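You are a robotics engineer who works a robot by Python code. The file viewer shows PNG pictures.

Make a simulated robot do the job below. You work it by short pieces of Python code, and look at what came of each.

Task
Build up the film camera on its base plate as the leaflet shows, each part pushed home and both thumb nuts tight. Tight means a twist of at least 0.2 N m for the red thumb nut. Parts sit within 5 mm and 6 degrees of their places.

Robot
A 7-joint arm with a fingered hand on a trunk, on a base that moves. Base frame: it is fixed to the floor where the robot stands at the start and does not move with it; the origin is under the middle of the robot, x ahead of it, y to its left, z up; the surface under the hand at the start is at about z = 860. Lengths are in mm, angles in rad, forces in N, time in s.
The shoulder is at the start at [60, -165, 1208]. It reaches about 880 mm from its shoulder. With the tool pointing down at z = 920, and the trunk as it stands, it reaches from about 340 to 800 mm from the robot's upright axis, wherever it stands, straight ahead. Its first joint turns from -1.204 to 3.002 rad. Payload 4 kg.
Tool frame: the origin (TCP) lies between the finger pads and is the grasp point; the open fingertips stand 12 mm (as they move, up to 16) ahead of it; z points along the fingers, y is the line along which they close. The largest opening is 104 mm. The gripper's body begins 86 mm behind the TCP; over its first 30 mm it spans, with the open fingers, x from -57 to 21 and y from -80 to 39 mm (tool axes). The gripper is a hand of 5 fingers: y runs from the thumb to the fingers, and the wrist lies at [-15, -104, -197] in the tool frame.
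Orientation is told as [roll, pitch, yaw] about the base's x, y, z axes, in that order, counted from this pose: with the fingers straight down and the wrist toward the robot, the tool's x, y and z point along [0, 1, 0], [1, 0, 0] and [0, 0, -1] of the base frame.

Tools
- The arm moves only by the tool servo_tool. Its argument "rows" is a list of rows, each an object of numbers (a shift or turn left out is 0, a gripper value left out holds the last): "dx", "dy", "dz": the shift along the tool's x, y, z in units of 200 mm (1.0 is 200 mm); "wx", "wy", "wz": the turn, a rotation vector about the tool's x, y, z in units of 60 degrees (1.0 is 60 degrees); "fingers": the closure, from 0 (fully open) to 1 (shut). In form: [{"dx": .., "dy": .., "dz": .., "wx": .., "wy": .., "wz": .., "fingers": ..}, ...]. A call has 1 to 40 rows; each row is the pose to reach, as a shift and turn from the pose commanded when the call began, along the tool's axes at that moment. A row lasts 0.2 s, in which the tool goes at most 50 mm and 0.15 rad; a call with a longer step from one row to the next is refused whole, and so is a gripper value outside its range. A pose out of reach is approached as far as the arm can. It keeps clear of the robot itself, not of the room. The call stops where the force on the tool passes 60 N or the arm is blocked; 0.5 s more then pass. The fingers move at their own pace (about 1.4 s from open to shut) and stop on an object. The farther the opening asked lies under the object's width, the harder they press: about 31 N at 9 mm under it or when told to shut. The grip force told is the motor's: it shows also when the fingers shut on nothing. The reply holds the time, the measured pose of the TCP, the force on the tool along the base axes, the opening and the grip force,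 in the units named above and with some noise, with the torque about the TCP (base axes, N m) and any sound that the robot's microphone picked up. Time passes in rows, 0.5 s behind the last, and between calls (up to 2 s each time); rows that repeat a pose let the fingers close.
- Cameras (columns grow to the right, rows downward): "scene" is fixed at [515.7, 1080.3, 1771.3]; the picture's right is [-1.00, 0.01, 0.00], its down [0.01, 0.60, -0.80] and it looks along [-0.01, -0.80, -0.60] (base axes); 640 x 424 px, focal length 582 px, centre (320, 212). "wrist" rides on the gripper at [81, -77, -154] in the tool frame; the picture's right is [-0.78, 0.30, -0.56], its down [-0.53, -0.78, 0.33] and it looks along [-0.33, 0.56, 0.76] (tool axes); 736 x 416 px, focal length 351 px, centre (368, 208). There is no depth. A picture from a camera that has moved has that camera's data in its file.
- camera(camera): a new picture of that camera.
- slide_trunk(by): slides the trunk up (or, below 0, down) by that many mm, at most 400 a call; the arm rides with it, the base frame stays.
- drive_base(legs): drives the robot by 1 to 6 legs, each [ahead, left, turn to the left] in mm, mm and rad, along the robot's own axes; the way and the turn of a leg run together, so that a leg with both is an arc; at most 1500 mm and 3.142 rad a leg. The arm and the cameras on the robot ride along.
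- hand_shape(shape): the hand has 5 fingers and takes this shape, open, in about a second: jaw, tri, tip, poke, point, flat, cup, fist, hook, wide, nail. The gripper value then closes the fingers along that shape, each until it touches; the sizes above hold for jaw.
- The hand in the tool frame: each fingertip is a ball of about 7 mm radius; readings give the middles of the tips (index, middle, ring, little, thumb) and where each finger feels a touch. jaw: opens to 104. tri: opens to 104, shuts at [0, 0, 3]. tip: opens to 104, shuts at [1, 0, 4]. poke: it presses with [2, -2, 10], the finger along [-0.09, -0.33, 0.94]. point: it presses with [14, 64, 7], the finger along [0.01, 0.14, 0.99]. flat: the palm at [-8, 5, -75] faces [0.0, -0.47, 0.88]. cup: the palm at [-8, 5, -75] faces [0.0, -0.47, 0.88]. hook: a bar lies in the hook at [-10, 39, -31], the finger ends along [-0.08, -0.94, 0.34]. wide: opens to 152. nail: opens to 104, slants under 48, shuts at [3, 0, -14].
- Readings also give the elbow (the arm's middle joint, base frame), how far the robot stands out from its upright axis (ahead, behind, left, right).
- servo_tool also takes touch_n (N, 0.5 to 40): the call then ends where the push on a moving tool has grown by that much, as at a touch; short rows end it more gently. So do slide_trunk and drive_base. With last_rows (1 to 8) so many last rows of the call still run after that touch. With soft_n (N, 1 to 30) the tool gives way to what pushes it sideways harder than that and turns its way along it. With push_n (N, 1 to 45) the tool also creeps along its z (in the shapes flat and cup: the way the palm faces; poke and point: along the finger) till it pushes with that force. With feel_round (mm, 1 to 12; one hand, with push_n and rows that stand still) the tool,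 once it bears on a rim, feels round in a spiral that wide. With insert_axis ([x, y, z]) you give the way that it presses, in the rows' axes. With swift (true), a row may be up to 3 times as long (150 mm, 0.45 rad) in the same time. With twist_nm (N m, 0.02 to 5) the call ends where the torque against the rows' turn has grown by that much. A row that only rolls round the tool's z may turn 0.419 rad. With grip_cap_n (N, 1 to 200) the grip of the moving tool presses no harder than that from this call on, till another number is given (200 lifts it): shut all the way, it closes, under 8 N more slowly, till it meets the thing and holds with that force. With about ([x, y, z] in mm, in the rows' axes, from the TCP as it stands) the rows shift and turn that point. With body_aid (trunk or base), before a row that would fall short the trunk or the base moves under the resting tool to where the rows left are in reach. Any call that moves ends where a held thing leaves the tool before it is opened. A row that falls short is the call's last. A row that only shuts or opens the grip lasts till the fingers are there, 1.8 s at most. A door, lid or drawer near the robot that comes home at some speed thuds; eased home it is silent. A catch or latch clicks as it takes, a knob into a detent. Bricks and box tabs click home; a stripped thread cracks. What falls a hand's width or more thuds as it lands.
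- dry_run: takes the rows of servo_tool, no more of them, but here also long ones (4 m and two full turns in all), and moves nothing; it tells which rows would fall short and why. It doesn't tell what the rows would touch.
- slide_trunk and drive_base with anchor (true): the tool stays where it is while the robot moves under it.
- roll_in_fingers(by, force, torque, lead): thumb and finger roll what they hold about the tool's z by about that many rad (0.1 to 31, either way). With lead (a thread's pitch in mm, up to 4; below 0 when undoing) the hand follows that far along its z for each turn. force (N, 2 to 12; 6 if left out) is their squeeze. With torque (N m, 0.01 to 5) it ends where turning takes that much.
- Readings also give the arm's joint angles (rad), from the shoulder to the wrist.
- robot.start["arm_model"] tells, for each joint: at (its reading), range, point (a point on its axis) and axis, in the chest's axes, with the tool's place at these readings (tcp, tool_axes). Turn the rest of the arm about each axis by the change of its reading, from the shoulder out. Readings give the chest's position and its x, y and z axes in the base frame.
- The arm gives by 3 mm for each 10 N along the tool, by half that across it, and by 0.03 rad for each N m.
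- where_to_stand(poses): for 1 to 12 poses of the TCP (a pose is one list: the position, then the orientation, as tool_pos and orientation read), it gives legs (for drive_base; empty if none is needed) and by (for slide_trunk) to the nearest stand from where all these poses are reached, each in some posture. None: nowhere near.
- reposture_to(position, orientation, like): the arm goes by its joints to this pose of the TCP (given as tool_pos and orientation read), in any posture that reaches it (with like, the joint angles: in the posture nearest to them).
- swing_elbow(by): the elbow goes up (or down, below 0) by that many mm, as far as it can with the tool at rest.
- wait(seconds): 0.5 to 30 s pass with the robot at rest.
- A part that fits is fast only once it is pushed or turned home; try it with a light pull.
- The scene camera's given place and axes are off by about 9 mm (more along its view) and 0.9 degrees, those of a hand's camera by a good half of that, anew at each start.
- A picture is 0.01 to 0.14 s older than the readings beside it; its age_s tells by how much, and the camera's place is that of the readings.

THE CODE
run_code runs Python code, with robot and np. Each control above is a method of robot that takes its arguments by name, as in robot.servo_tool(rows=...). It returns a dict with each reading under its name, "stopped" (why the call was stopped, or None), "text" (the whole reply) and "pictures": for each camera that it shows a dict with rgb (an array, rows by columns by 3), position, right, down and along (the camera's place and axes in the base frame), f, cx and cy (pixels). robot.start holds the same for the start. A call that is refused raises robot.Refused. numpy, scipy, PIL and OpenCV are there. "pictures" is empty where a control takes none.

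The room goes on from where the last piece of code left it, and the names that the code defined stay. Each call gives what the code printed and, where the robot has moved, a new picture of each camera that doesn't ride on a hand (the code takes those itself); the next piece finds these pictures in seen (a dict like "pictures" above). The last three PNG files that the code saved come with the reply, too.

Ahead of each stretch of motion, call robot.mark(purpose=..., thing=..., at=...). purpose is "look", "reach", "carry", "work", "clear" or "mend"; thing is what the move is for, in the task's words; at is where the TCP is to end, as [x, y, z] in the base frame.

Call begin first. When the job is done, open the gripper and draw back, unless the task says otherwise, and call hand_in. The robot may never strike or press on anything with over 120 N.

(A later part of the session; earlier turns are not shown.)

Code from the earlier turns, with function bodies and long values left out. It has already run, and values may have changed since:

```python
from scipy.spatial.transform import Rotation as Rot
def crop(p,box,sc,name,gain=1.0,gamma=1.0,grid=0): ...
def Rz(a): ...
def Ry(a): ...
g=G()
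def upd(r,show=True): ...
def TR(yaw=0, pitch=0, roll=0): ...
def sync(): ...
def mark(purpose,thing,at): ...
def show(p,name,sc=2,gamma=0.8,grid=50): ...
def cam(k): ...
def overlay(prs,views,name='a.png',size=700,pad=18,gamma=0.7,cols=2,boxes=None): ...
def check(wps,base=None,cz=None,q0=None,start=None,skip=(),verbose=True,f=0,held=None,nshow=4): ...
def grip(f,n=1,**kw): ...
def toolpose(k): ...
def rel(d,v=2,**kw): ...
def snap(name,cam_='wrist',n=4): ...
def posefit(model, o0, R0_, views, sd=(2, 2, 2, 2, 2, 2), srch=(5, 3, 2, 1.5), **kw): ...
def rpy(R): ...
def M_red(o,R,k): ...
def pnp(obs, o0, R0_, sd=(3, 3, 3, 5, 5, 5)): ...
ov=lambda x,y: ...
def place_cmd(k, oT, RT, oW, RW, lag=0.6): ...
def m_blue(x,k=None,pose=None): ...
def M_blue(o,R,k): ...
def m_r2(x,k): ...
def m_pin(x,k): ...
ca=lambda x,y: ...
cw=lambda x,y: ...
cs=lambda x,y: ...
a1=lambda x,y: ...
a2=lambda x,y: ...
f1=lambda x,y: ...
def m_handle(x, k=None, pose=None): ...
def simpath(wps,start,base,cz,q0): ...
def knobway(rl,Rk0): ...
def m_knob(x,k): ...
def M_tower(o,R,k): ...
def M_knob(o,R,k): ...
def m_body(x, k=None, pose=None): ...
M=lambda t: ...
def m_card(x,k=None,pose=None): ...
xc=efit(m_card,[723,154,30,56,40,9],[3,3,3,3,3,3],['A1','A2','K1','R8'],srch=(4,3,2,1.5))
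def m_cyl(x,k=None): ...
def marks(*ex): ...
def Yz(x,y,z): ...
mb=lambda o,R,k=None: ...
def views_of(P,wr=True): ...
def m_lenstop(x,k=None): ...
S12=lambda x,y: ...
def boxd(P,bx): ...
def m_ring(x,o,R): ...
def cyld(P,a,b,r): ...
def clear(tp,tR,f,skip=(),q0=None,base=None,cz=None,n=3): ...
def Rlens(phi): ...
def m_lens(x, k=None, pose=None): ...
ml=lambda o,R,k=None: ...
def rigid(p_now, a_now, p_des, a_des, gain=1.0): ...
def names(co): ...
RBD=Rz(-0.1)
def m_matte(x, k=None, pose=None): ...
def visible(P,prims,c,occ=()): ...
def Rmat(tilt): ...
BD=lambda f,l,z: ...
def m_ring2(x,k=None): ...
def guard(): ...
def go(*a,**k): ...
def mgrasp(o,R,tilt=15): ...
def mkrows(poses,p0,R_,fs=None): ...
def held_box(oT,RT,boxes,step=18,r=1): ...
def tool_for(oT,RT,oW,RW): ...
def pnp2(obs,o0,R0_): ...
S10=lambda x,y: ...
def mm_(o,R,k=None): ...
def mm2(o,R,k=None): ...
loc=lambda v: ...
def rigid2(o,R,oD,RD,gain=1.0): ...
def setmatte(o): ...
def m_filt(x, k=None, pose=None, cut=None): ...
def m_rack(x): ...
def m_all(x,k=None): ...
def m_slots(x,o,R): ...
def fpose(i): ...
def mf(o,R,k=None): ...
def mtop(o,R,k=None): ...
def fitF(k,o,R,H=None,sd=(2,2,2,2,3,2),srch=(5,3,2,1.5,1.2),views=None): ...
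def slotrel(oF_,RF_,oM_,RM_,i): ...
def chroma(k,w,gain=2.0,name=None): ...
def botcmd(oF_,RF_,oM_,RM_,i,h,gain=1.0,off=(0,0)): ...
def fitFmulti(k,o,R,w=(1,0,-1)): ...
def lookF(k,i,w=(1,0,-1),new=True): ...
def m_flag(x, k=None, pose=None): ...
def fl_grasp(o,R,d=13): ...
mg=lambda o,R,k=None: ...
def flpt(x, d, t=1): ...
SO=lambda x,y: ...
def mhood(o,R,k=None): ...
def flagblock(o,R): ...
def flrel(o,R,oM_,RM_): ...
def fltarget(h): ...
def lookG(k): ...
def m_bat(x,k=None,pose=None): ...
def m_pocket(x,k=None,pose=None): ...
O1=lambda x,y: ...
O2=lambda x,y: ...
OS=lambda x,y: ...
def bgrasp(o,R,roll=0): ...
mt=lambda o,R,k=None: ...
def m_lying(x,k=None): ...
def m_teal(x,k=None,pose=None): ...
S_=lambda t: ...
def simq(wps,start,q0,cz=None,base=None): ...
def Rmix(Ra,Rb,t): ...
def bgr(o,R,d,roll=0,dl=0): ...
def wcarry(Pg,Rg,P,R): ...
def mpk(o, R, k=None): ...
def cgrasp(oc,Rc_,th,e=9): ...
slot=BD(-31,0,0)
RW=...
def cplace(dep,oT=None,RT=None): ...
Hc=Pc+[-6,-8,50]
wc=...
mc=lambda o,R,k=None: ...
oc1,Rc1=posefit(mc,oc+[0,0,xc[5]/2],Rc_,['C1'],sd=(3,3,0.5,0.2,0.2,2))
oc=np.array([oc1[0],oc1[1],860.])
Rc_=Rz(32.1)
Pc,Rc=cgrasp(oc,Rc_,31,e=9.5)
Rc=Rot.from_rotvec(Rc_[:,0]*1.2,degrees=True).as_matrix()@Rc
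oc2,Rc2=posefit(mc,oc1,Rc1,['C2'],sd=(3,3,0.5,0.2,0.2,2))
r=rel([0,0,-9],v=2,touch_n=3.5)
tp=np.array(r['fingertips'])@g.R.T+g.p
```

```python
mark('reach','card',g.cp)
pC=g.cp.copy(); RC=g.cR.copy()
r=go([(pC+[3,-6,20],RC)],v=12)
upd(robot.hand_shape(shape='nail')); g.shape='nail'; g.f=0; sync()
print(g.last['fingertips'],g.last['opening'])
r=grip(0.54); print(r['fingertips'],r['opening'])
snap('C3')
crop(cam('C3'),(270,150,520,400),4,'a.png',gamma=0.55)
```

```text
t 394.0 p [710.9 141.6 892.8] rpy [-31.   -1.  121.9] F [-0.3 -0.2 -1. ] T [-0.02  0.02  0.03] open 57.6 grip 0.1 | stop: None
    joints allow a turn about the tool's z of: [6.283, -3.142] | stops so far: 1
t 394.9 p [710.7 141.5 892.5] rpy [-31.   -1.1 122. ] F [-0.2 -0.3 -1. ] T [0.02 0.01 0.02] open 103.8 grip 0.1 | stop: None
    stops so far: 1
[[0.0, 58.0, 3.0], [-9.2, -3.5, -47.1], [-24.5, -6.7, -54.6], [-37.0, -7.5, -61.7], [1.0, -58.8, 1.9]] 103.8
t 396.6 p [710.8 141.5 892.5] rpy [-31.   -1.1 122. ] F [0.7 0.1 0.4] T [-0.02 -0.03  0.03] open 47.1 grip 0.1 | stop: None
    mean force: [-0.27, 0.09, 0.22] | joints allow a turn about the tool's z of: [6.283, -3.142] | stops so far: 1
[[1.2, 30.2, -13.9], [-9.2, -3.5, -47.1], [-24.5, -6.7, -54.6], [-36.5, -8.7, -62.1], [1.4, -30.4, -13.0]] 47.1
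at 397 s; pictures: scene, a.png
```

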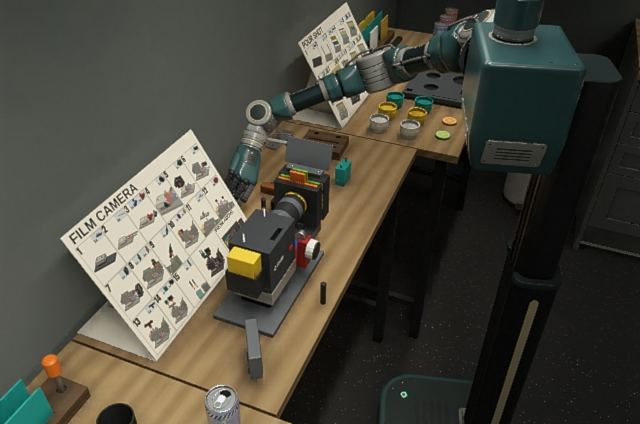

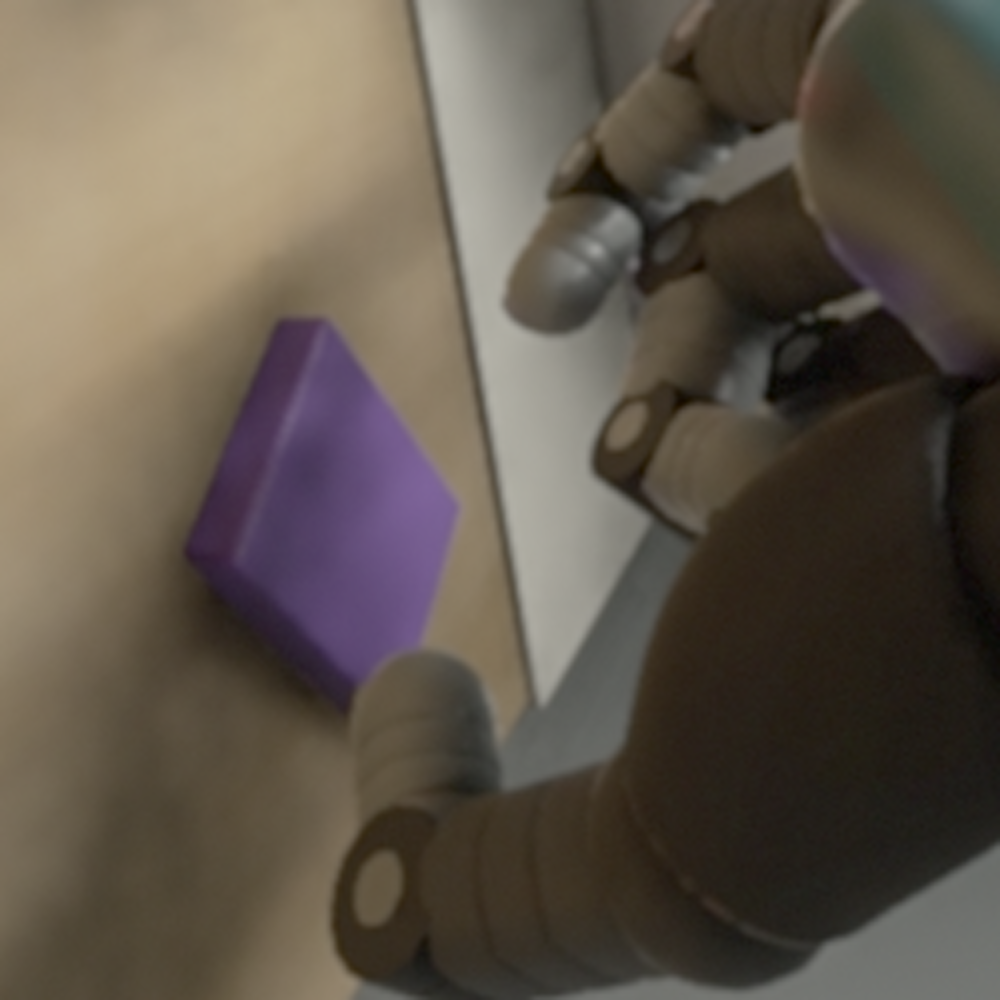

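```python
oc3,Rc3=posefit(mc,oc2,Rc2,['C3'],sd=(3,3,0.4,0.2,0.2,2))
print(oc3,Rot.from_matrix(Rc3).as_rotvec(degrees=True))
tm=np.array([1.3,0,-13.5])
ocm=(oc3+oc2)/2; ocm[2]=860
Rn=Rot.from_rotvec(Rc_[:,0]*0.3,degrees=True).as_matrix()@Rc_@TR(90,0,-31)
Pn=ocm+Rc_@[-xc[3]/2+9.5,0,7.5]-Rn@tm
g.shape='tip'; print(clear(Pn,Rn,0.54,skip=('card','table'))); g.shape='nail'
mark('reach','card',Pn)
r=go([(Pn+[0,0,14],Rn),(Pn+[0,0,7],Rn)],v=10,rnd=4,touch_n=3)
snap('C4')
oc4,Rc4=posefit(mc,oc3,Rc3,['C4'],sd=(2,2,0.4,0.2,0.2,1.5))
tp=np.array(r['fingertips'])@g.R.T+g.p
print(oc4,((tp-oc4)@Rc4).round(1)[[0,4]])
overlay(mc(oc4,Rc4),['C4'],'a.png',size=800,cols=1,pad=50,gamma=0.55)
```

```text
fit [1.49, -0.6, -0.82, -0.27, 0.14, 0.34] 
 +- [0.51, 0.81, 0.58, 0.34, 0.35, 0.68] {'C3': 85} rms 0.63
[725.76476415 156.24777654 863.86545674] [-0.07122157  0.26571738 31.98481369]
(array([ 0.8905199 ,  0.57082989, -1.21266818,  0.80089692,  2.11143244,
       -0.93159836, -2.34268795]), np.float64(0.0), np.float64(0.66), [[(21, 'ant2'), (35, 'leaflet'), (35, 'nut1')], [(34, 'handle'), (41, 'wall'), (50, 'ant2')]])
t 398.3 p [717.3 150.9 864.4] rpy [-30.8  -0.7 122.1] F [0.2 0.2 0.3] T [-0.02 -0.03  0.02] open 47.6 grip 0.0 | stop: None
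    joints allow a turn about the tool's z of: [6.283, -1.92] | stops so far: 1
fit [-0.7, 0.27, 0.1, 0.07, -0.01, -0.39] 
 +- [0.62, 1.1, 0.6, 0.36, 0.39, 0.96] {'C4': 49} rms 0.48
[725.06861428 156.52023112 863.96839931] [[-17.5  29.9  12.8]
 [-17.9 -32.6  11. ]]
at 398 s; pictures: scene, a.png
```

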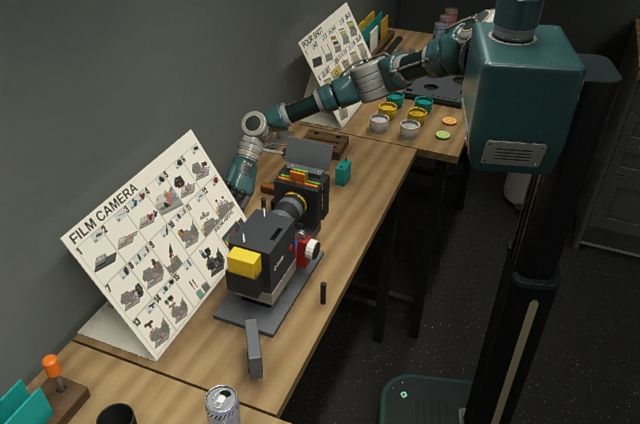

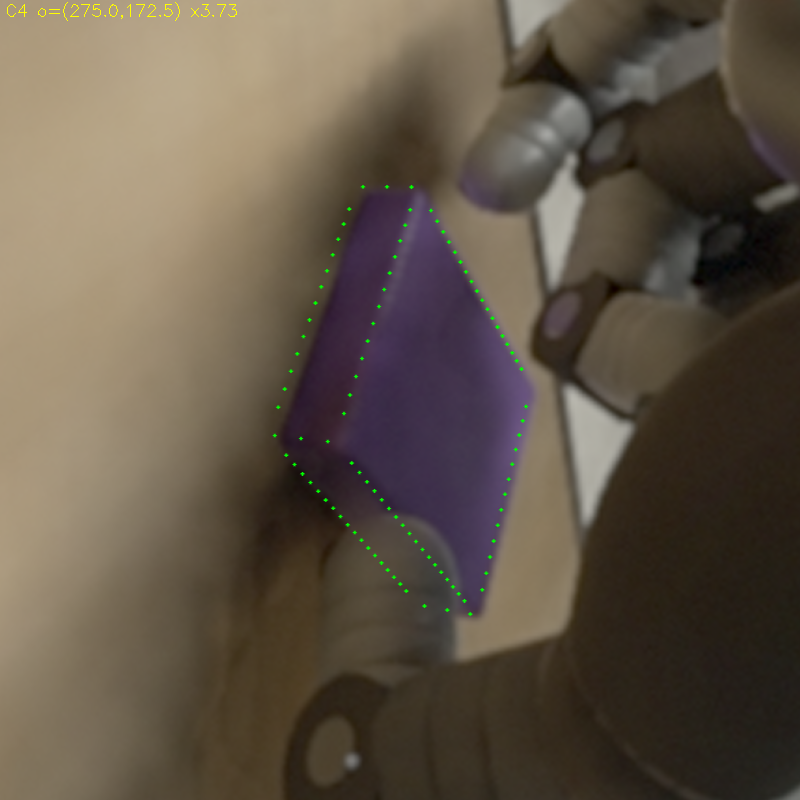

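```python
r=rel(Rc_@[0,1.0,0]+[0,0,-12],v=2,touch_n=4)
tp=np.array(r['fingertips'])@g.R.T+g.p
print(((tp-oc4)@Rc4).round(1)[[0,4]], tp[[0,4],2])
```

```text
t 400.2 p [716.4 151.8 857.6] rpy [-30.8  -0.6 122.1] F [-0.2  0.5  1.3] T [-0.04 -0.01  0.01] open 47.7 grip 0.2 | stop: stopped in row 7: the force on the tool changed by as much as was asked; the commanded pose now lies on the row's line, as far along as the tool got
    touch: [-, -, -, -, [7.5, -26.3, -7.2]] | joints allow a turn about the tool's z of: [6.283, -1.92] | stops so far: 1 | stopped in row 7: the force on the tool changed by as much as was asked; the commanded pose now lies on the row's line, as far along as the tool got
    tips [0.3, 30.8, -14.3] [1.7, -31.7, -13.8] [None, None, None, None, [7.5, -26.3, -7.2]]
[[-17.7  31.1   6. ]
 [-18.2 -31.4   4.2]] [870.06424757 868.23007583]
at 400 s; pictures: scene
```

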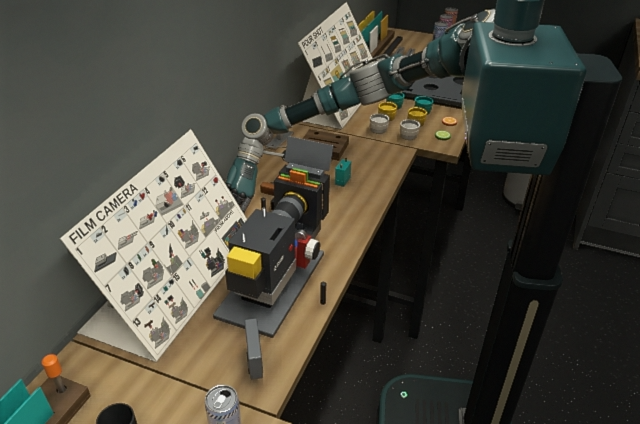

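```python
Rp=Rot.from_rotvec(Rc_[:,0]*-1.5,degrees=True).as_matrix()
piv=g.cp+g.cR@[7.5,-26.3,-7.2]
r=go([(piv+Rp@(g.cp-piv)+[0,0,-1.0],Rp@g.cR)],v=3,ease=False,nmin=1,hold=1)
tp=np.array(r['fingertips'])@g.R.T+g.p; print(tp[[0,4],2],r.get('touch'))
r=grip(1.0,grip_cap_n=9)
tp=np.array(r['fingertips'])@g.R.T+g.p; print(r['fingertips'],tp[[0,4],2],r.get('touch'))
print([None if t is None else ((g.p+g.R@np.array(t)-oc4)@Rc4).round(1) for t in r['touch']])
snap('C5')
oc5,Rc5=posefit(mc,oc4,Rc4,['C5'],sd=(2,2,1,2,2,2))
print(oc5,Rot.from_matrix(Rc5).as_rotvec(degrees=True))
overlay(mc(oc5,Rc5),['C5'],'a.png',size=800,cols=1,pad=50,gamma=0.55)
```

```text
t 400.9 p [716.  151.3 857.1] rpy [-31.    0.8 121.9] F [-0.2  1.2  2.7] T [0.   0.02 0.  ] open 48.0 grip 0.1 | stop: None
    touch: [[4.1, 28.2, -7.1], -, -, -, [7.1, -27.0, -7.5]] | joints allow a turn about the tool's z of: [6.283, -3.142] | stops so far: 1
[868.77100581 868.496502  ] [[4.1, 28.2, -7.1], None, None, None, [7.1, -27.0, -7.5]]
t 401.6 p [715.  150.7 856.4] rpy [-31.    0.6 121.8] F [-1.4  1.6  3.6] T [ 0.02  0.02 -0.01] open 39.7 grip 2.7 | stop: None
    mean force: [0.03, 1.14, 3.69] | touch: [[3.7, 21.9, -8.5], -, -, -, [2.0, -20.2, -13.6]] | joints allow a turn about the tool's z of: [6.283, -3.142] | stops so far: 1
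[[2.1, 26.4, -13.8], [-9.2, -3.5, -47.1], [-24.5, -6.7, -54.6], [-35.9, -8.0, -61.9], [0.5, -26.9, -15.4]] [866.88325959 869.61164103] [[3.7, 21.9, -8.5], None, None, None, [2.0, -20.2, -13.6]]
[array([-19.3,  22.3,  -2.5]), None, None, None, array([-20.3, -19.8,   3.2])]
fit [-0.17, 2.2, -0.13, 2.05, -0.5, -2.54] 
 +- [1.24, 2.42, 1.37, 1.1, 2.21, 1.77] {'C5': 33} rms 0.72
[724.90127325 158.72415383 863.83868232] [ 1.85931564 -0.81433994 29.05394497]
at 402 s; pictures: scene, a.png
```

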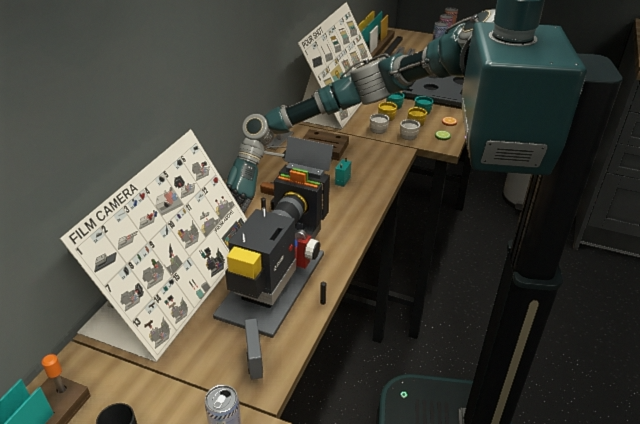

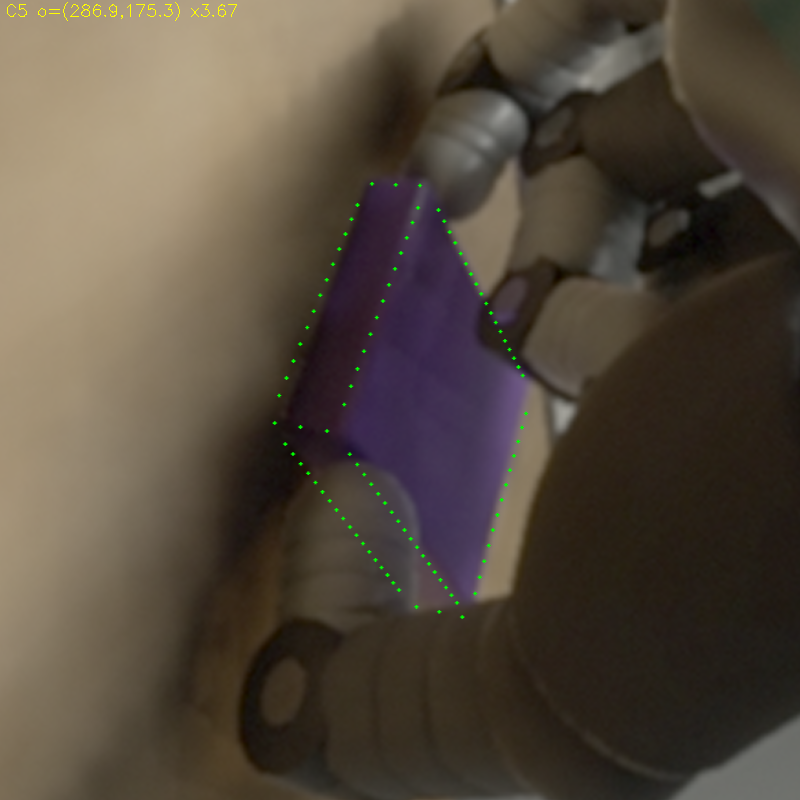

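```python
r=grip(1.0,n=2,grip_cap_n=9)
tp=np.array(r['fingertips'])@g.R.T+g.p; print(r['fingertips'],tp[[0,4],2],r.get('touch'))
print([None if t is None else ((g.p+g.R@np.array(t)-oc4)@Rc4).round(1) for t in r['touch']])
snap('C6')
oc6,Rc6=posefit(mc,oc4,Rc4,['C6'],sd=(2,2,1,2,2,2))
print(oc6,Rot.from_matrix(Rc6).as_rotvec(degrees=True))
overlay(mc(oc6,Rc6),['C6'],'a.png',size=800,cols=1,pad=50,gamma=0.55)
```

```text
t 402.5 p [714.9 150.4 856.4] rpy [-31.1   0.7 122. ] F [-1.   0.7  3.9] T [ 0.02  0.04 -0.02] open 35.6 grip 9.4 | stop: None
    mean force: [0.23, 0.85, 3.51] | touch: [[1.6, 20.2, -10.7], -, -, -, [-0.2, -19.8, -11.1]] | joints allow a turn about the tool's z of: [6.283, -3.142] | stops so far: 1
[[2.0, 25.4, -13.3], [-9.2, -3.5, -53.7], [-24.6, -6.8, -61.8], [-35.9, -7.8, -67.8], [1.3, -25.8, -15.2]] [866.43105959 869.08525758] [[1.6, 20.2, -10.7], None, None, None, [-0.2, -19.8, -11.1]]
[array([-18.9,  20.4,   0.4]), None, None, None, array([-17.3, -19.6,   2.3])]
fit [-0.49, 1.4, 0.27, -0.59, -0.38, -0.92] 
 +- [1.35, 2.37, 1.38, 1.1, 2.29, 1.71] {'C6': 30} rms 0.35
[724.57737327 157.9224835  864.242558  ] [-0.67743406  0.03209672 30.67466868]
at 403 s; pictures: scene, a.png
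```

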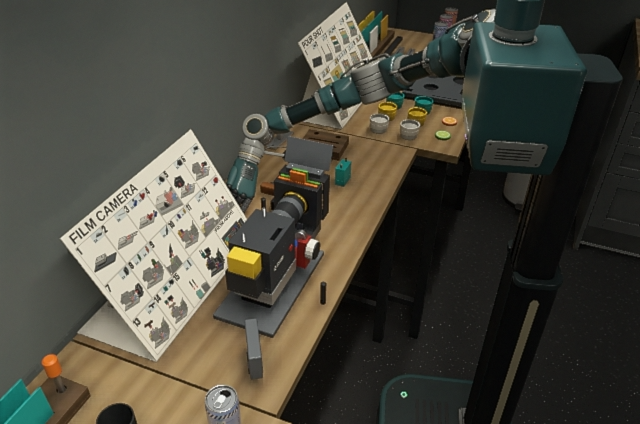

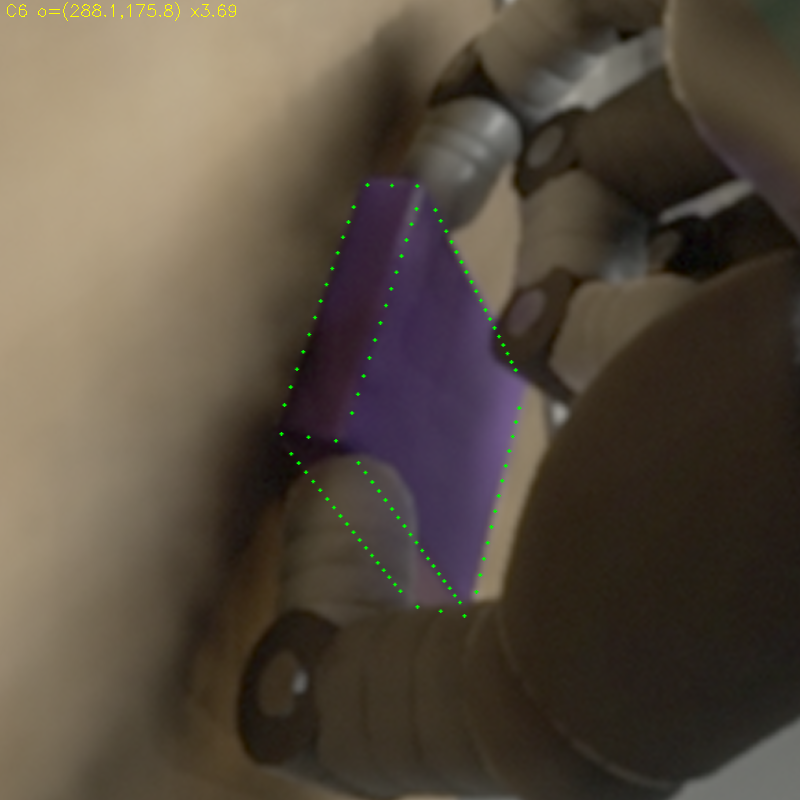

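```python
oT6,RT6=g.R.T@(oc6-g.p),g.R.T@Rc6
mark('carry','card',cplace(10,oT6,RT6)[0])
r=go([(g.cp+[-2,-4,30],g.cR)],v=8)
print(r['fingertips'],r.get('touch'))
snap('C7')
oc7,Rc7=posefit(mc,g.p+g.R@oT6,g.R@RT6,['C7'],sd=(2,2,2,4,4,4),srch=(7,4,2,1.5))
print(g.R.T@(oc7-g.p),oT6,Rot.from_matrix(Rc7).as_rotvec(degrees=True))
overlay(mc(oc7,Rc7),['C7'],'a.png',size=800,cols=1,pad=50,gamma=0.55)
```

```text
t 404.0 p [713.6 147.2 886.4] rpy [-31.1   0.9 122. ] F [-0.3  0.5 -0.5] T [ 0.01 -0.04  0.  ] open 35.1 grip 4.3 | stop: None
    touch: [[1.7, 20.2, -13.6], -, -, -, [2.0, -19.9, -12.9]] | joints allow a turn about the tool's z of: [6.283, -2.967] | stops so far: 1
[[2.0, 25.4, -13.3], [-9.1, -2.6, -55.2], [-25.2, -5.7, -62.9], [-36.4, -6.3, -67.6], [1.8, -25.8, -15.0]] [[1.7, 20.2, -13.6], None, None, None, [2.0, -19.9, -12.9]]
fit [2.16, -0.9, -2.25, -1.53, 1.3, -2.68] 
 +- [1.31, 3.05, 1.93, 0.94, 2.47, 2.34] {'C7': 38} rms 0.50
[-14.48816469  -0.7061325    2.21323402] [-14.50291743   1.16508713  -0.4401093 ] [-1.98859676  1.67315904 28.0007074 ]
at 404 s; pictures: scene, a.png
```

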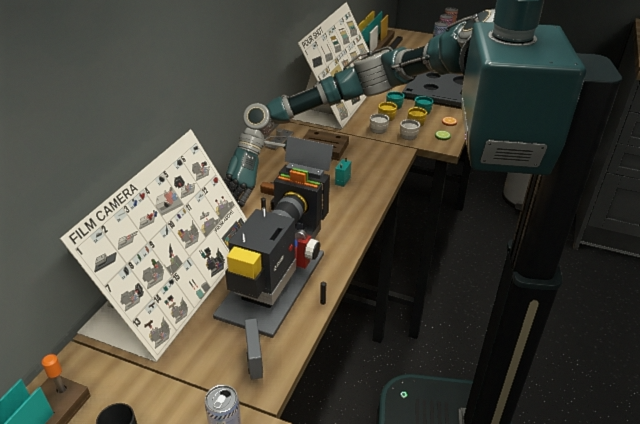

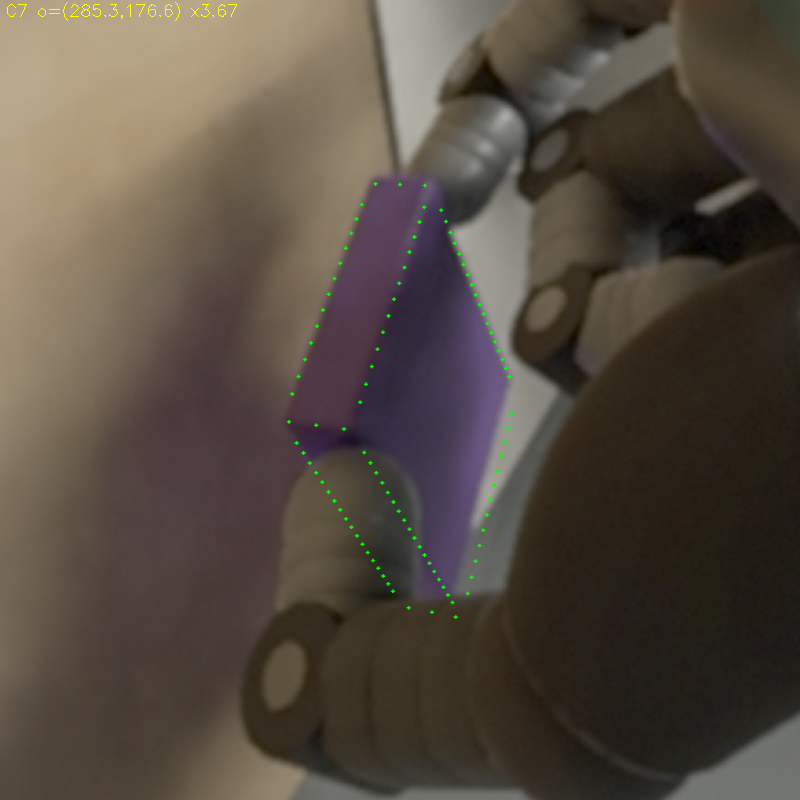

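```python
def cardfit(k,oT,RT,angs=(0,6,12,18,26,36)):
    p,R=toolpose(k) if False else (g.p,g.R)
    pv=np.array([1.9,0,-13.2]); out=[]
    for a in angs:
        Ra=Ry(a); o_=pv+Ra@(oT-pv); 
        o,Rr=posefit(mc,p+R@o_,R@Ra@RT,[k],sd=(1.5,1.5,1.5,3,3,3),srch=(4,3,2,1.5))
        out.append((o,Rr)); print('   ',a,((p+R@pv-o)@Rr).round(1),Rot.from_matrix(R.T@Rr@RT6.T).as_rotvec(degrees=True).round(1))
    return out
oo=cardfit('C7',oT6,RT6)
overlay(mc(*oo[1]),['C7'],'a.png',size=600,cols=1,pad=25,gamma=0.55)
overlay(mc(*oo[2]),['C7'],'b.png',size=600,cols=1,pad=25,gamma=0.55)
```

```text
fit [0.12, -0.24, -0.24, 2.04, 0.47, 0.92] 
 +- [1.38, 2.29, 1.52, 1.09, 2.8, 2.08] {'C7': 29} rms 0.52
    0 [-20.6  -0.9   2.9] [-2.2 -0.7  0.2]
fit [1.81, -0.13, -0.69, 1.3, -2.06, -1.07] 
 +- [1.26, 2.31, 1.46, 0.87, 2.3, 2.04] {'C7': 37} rms 0.45
    6 [-22.   -1.    3.9] [0.5 3.6 1. ]
fit [2.17, 1.08, 0.71, 4.6, -5.84, -0.16] 
 +- [1.37, 2.33, 1.46, 0.88, 2.46, 2.08] {'C7': 38} rms 0.66
    12 [-22.5  -1.4   4.1] [-0.6  4.6  0.6]
fit [0.44, 0.68, 0.48, 4.63, -3.77, 1.52] 
 +- [1.62, 2.3, 1.28, 0.85, 1.71, 1.74] {'C7': 34} rms 0.67
    18 [-20.9  -1.2   3.8] [-2.3 12.3 -0.6]
fit [0.8, -0.21, 0.64, 1.24, 2.59, 0.41] 
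 +- [2.47, 2.7, 2.29, 3.24, 3.98, 3.7] {'C7': 8} rms 0.42
    26 [-20.9  -0.5   1. ] [-2.5 27.5  0.3]
fit [0.65, -1.21, -1.4, 2.71, -3.47, 0.12] 
 +- [2.23, 2.53, 1.51, 2.51, 1.6, 2.84] {'C7': 33} rms 0.58
    36 [-21.1  -0.2   5.2] [-0.5 31.6  0.1]
at 404 s; pictures: a.png, b.png
```

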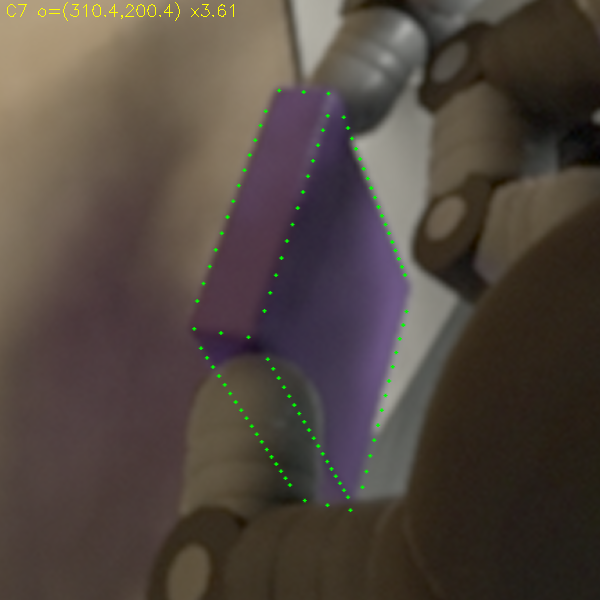

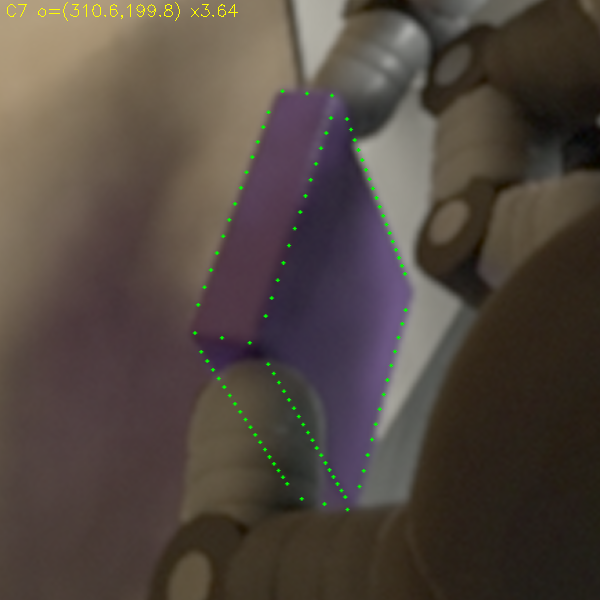

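```python
oT7c,RT7c=g.R.T@(oo[1][0]-g.p),g.R.T@oo[1][1]
pv=np.array([1.9,0,-13.2]); Ra=Ry(6); oTe,RTe=pv+Ra@(oT7c-pv),Ra@RT7c
P,R=cplace(-16,oTe,RTe); print(P,R[:,2])
Hcard=held_box(oTe,RTe,[([-xc[3]/2,-xc[4]/2,-xc[5]/2-4],[xc[3]/2,xc[4]/2,xc[5]/2+4])])
wp=[(g.cp+[-8,-10,70],g.cR),(np.array([665,150,1095]),TR(110,0,-10)),(np.array([565,260,1180]),TR(95,0,24)),(P+[8,-12,35],Rmix(TR(95,0,24),R,0.85)),(P,R)]
g.shape='tip'; q4=check(wp,f=0.62,held=Hcard,skip=('card',)); check([cplace(12,oTe,RTe)],start=(P,R),q0=q4,f=0.62); g.shape='nail'
go(wp,v=30,w=0.1,dry=True)
```

```text
[ 461.87451381  384.82008933 1095.66819902] [-0.75632155  0.02618629 -0.65367576]
ik err 0.000 margin (0.58, 5) q [ 1.21  0.35 -1.42  1.28  2.28 -1.18 -0.37] elbow [ 481.  -11. 1238.]
    arm [('wall', 46, 16, 0.0), ('flag', 60, 12, 0.96), ('stud1', 61, 22, 0.96), ('ant2', 73, 22, 0.0)]
    hand [('table', 24, 0, 0.0), ('leaflet', 29, 48, 0.0), ('stud2', 34, 44, 0.96), ('ant2', 37, 9, 0.0)]
    held [('body', 15, 6, 0.96), ('table', 26, 22, 0.0), ('leaflet', 28, 23, 0.26), ('stud1', 37, 7, 0.89)]
ik err 0.000 margin (0.58, 5) q [ 1.17  0.33 -1.43  1.24  2.27 -1.18 -0.42] elbow [ 477.   -7. 1224.]
    arm [('stud1', 36, 22, 0.67), ('flag', 38, 12, 0.67), ('body', 45, 22, 0.67), ('ring', 56, 22, 0.67)]
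    hand [('body', 15, 52, 0.67), ('stud2', 16, 44, 0.67), ('stud1', 22, 57, 0.67), ('ring', 36, 52, 0.67)]
22 rows: every row is in reach
fingertips at the last pose, as now bent (base frame): [[589.0, 197.0, 1106.0], [613.0, 156.0, 1124.0], [628.0, 148.0, 1117.0], [638.0, 143.0, 1112.0], [570.0, 149.0, 1105.0]]
at 404 s; pictures: scene
```

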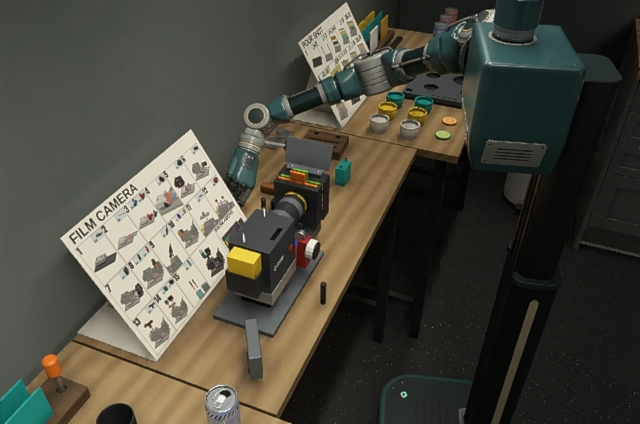

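```python
r=grip(1.0,n=1,grip_cap_n=8)
print(r['fingertips'],r.get('touch'))
snap('C8')
oo8=cardfit('C8',oT7c,RT7c,angs=(0,4))
a=cam('C7')['rgb'][190:350,300:470]; b=cam('C8')['rgb'][190:350,300:470]
from PIL import Image
Image.fromarray((255*(np.hstack([a,b])/255.)**0.55).astype(np.uint8)).resize((340*4,160*4),Image.BICUBIC).save('a.png')
```

```text
t 404.5 p [712.8 146.4 886.7] rpy [-31.1   0.9 122. ] F [-0.4 -0.3 -0.1] T [-0.02 -0.01  0.  ] open 35.1 grip 3.0 | stop: None
    mean force: [0.08, 0.49, -0.52] | touch: [[2.7, 19.9, -13.2], -, -, -, [1.2, -20.2, -13.3]] | joints allow a turn about the tool's z of: [6.283, -2.967] | stops so far: 1
[[2.0, 25.4, -13.3], [-9.1, -2.6, -55.2], [-25.2, -5.7, -62.9], [-36.4, -6.3, -67.6], [1.8, -25.8, -15.0]] [[2.7, 19.9, -13.2], None, None, None, [1.2, -20.2, -13.3]]
fit [0.83, 0.22, -0.88, 0.43, -1.48, -1.01] 
 +- [1.15, 2.33, 1.47, 0.87, 2.18, 1.93] {'C8': 40} rms 0.47
    0 [-22.7  -1.3   5.3] [1.4 2.1 1.7]
fit [1.16, 1.0, 0.17, 2.67, -4.08, -0.42] 
 +- [1.14, 2.32, 1.47, 0.87, 2.19, 1.94] {'C8': 41} rms 0.51
    4 [-23.1  -1.5   5.5] [0.6 2.7 1.5]
at 405 s; pictures: scene, a.png
```

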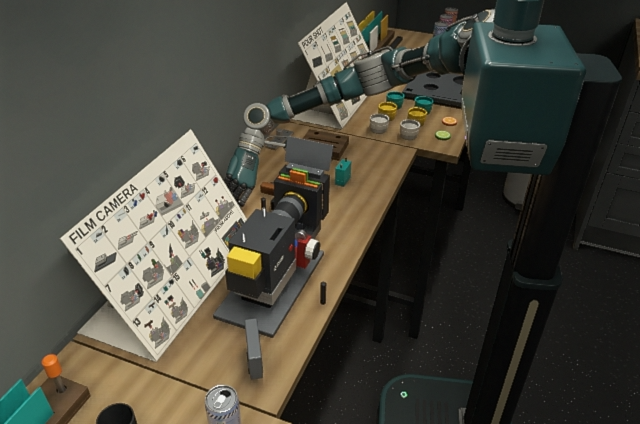

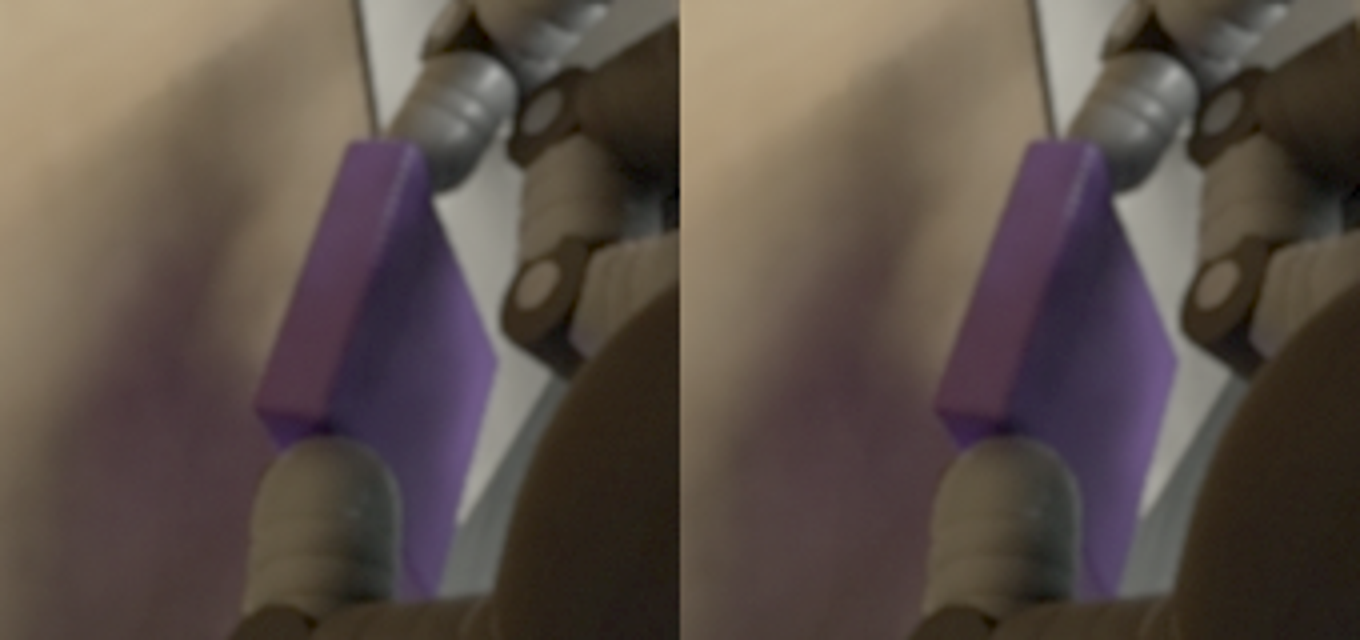

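```python
r=upd(robot.wait(seconds=1.5)); print(r['fingertips'],r.get('touch'),r['grasp_force'])
snap('C9')
a=cam('C7')['rgb'][190:350,300:470]; b=cam('C9')['rgb'][190:350,300:470]
Image.fromarray((255*(np.hstack([a,b])/255.)**0.55).astype(np.uint8)).resize((340*4,160*4),Image.BICUBIC).save('a.png')
```

```text
t 406.0 p [712.8 146.4 886.7] rpy [-31.1   0.9 122. ] F [ 0.6  0.2 -0.5] T [ 0.03  0.   -0.02] open 35.2 grip 4.2 | stop: None
    mean force: [0.15, -0.11, -0.21] | touch: [[2.4, 20.0, -13.9], -, -, -, [1.0, -20.1, -12.9]] | stops so far: 1
[[2.0, 25.4, -13.3], [-9.1, -4.3, -55.4], [-25.2, -5.7, -62.9], [-36.4, -6.3, -67.6], [0.7, -26.0, -15.2]] [[2.4, 20.0, -13.9], None, None, None, [1.0, -20.1, -12.9]] 4.2
at 406 s; pictures: scene, a.png
```

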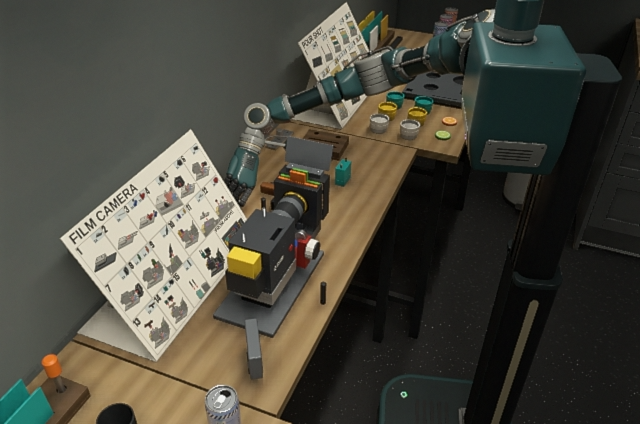

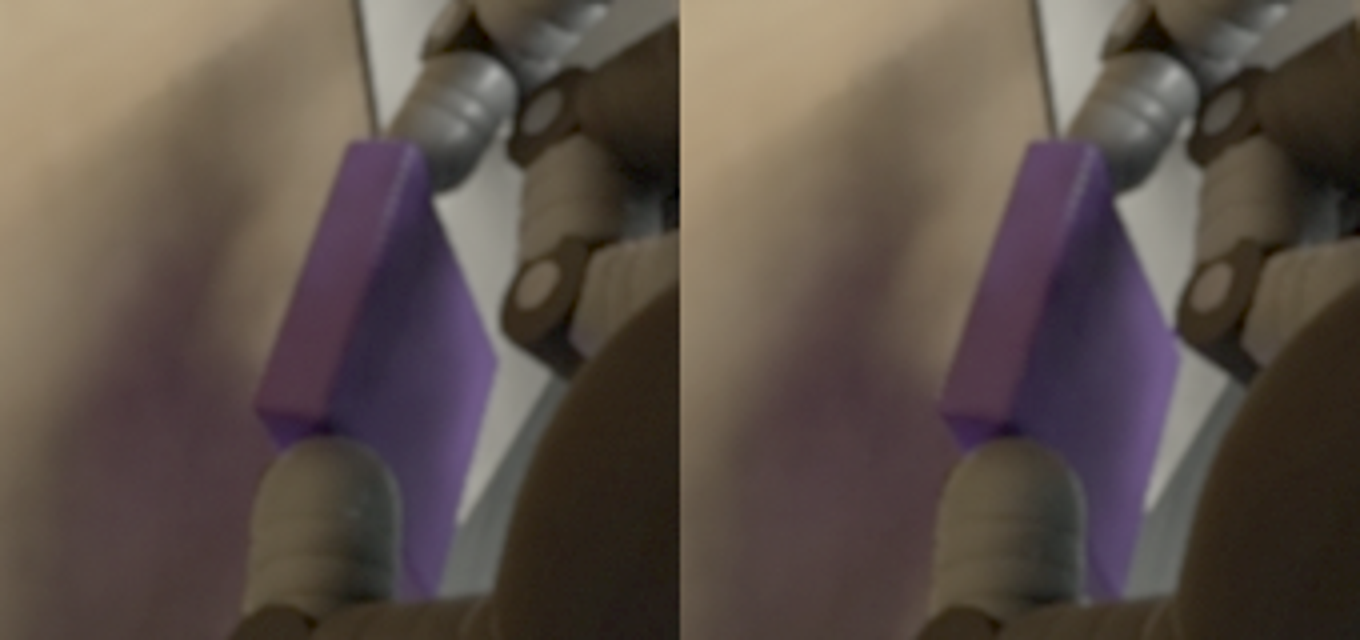

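```python
r=go(wp,v=26,w=0.09)
print(r['fingertips'],r.get('touch'),g.q)
snap('C10'); snap('C10s','scene',8)
overlay(mc(g.p+g.R@oT7c,g.R@RT7c)+[('box',slot,RBD,[-5.4,-21,-0.1],[5.4,21,0])],['C10','C10s'],'a.png',size=800,cols=2,pad=20,gamma=0.6)
```

```text
t 411.4 p [ 458.4  386.3 1094.3] rpy [49.2 -2.5 90.1] F [0.3 0.2 0.1] T [-0.01 -0.03  0.  ] open 35.1 grip 3.3 | stop: None
    touch: [[1.6, 20.3, -13.5], -, -, -, [2.7, -20.6, -12.8]] | joints allow a turn about the tool's z of: [2.793, -1.047] | stops so far: 1
[[2.0, 25.4, -13.3], [-9.1, -4.3, -55.4], [-24.8, -5.6, -62.7], [-36.2, -7.1, -67.7], [2.0, -25.8, -14.0]] [[1.6, 20.3, -13.5], None, None, None, [2.7, -20.6, -12.8]] [ 1.216  0.349 -1.429  1.306  2.276 -1.161 -0.356]
at 411 s; pictures: scene, a.png
```

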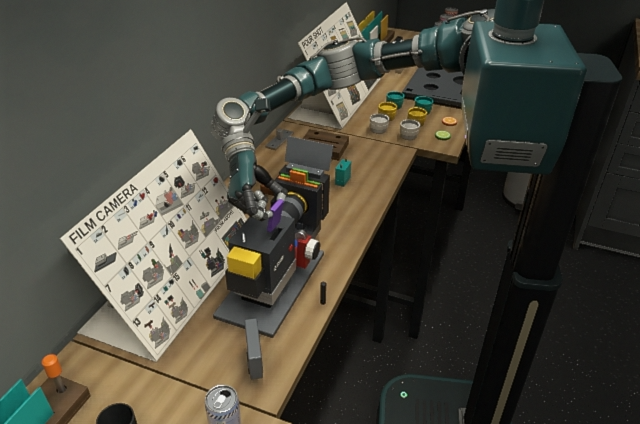

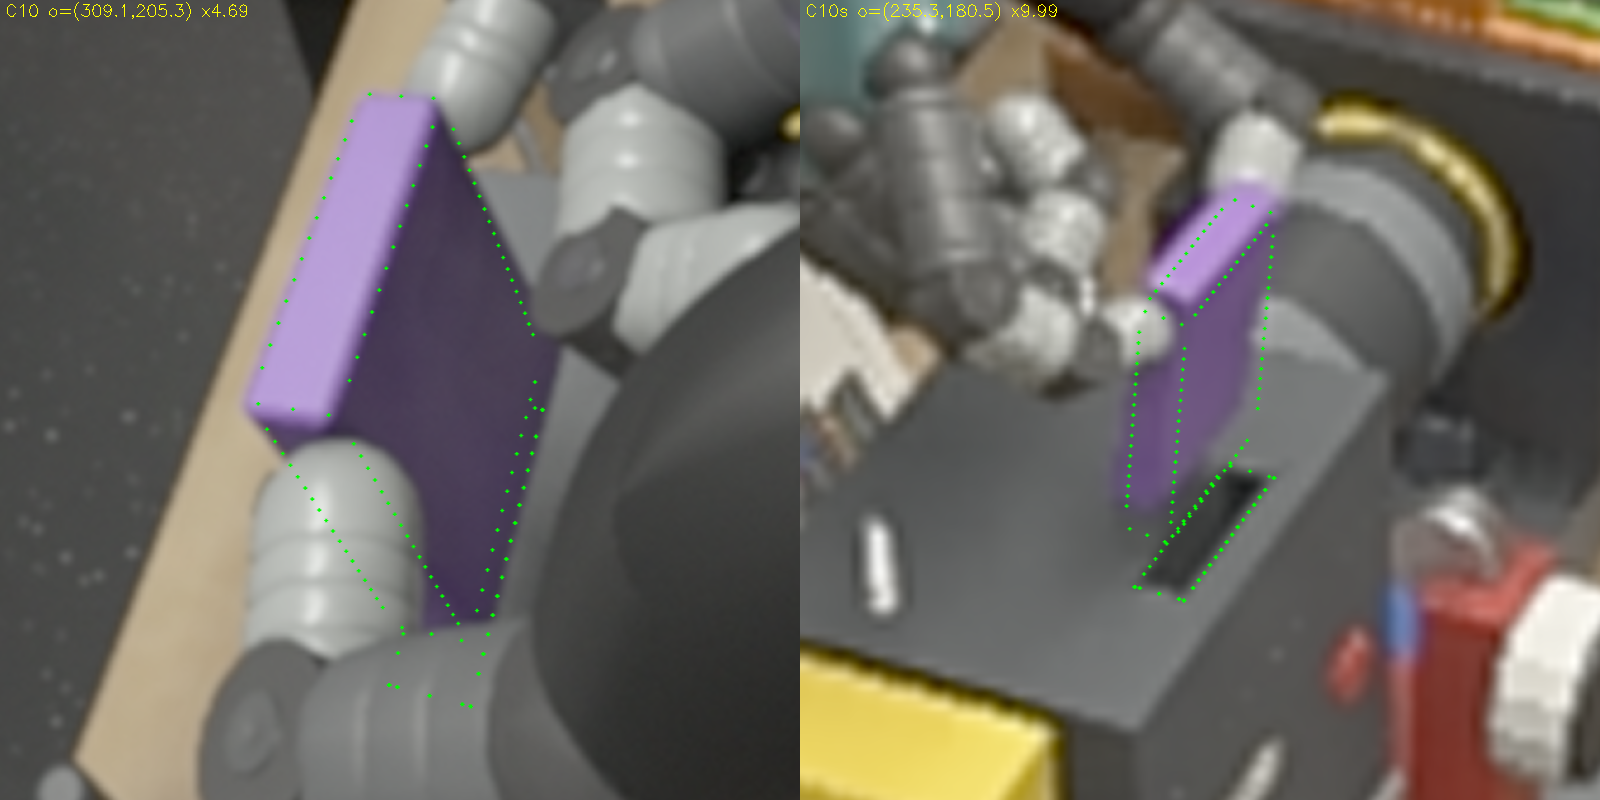

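```python
def pc(o,R): 
    Rrel=R@RW.T; return ('bottom',((o+R@[xc[3]/2,0,0]-slot)@RBD).round(2),'rot',Rot.from_matrix(Rrel).as_rotvec(degrees=True).round(2),'pinch in card',((g.p+g.R@pv-o)@R).round(1))
for a in (-4,-8):
    Ra=Ry(a); o0=g.p+g.R@(pv+Ra@(oT7c-pv))+[0,0,2]; R00=g.R@Ra@RT7c
    o10c,R10c=posefit(mc,o0,R00,['C10','C10s'],sd=(3,3,3,4,4,4),srch=(4,3,2,1.5)); print(pc(o10c,R10c))
overlay(mc(o10c,R10c)+[('box',slot,RBD,[-5.4,-21,-0.1],[5.4,21,0])],['C10','C10s'],'a.png',size=800,cols=2,pad=14,gamma=0.6)
```

```text
fit [0.88, -2.81, 1.68, -0.11, 0.48, -0.51] 
 +- [0.3, 0.55, 0.49, 0.97, 0.75, 0.69] {'C10': 37, 'C10s': 97} rms 0.59
('bottom', array([ 5.91, -1.3 , 18.36]), 'rot', array([-0.05, -9.48, -0.95]), 'pinch in card', array([-18.6,   1.7,   2.2]))
fit [-0.65, -2.83, 1.62, -0.42, 4.45, -0.3] 
 +- [0.31, 0.55, 0.5, 0.94, 0.76, 0.7] {'C10': 37, 'C10s': 96} rms 0.58
('bottom', array([ 5.95, -1.47, 18.35]), 'rot', array([-0.36, -9.51, -0.88]), 'pinch in card', array([-18.6,   1.6,   2.2]))
at 411 s; pictures: a.png
```

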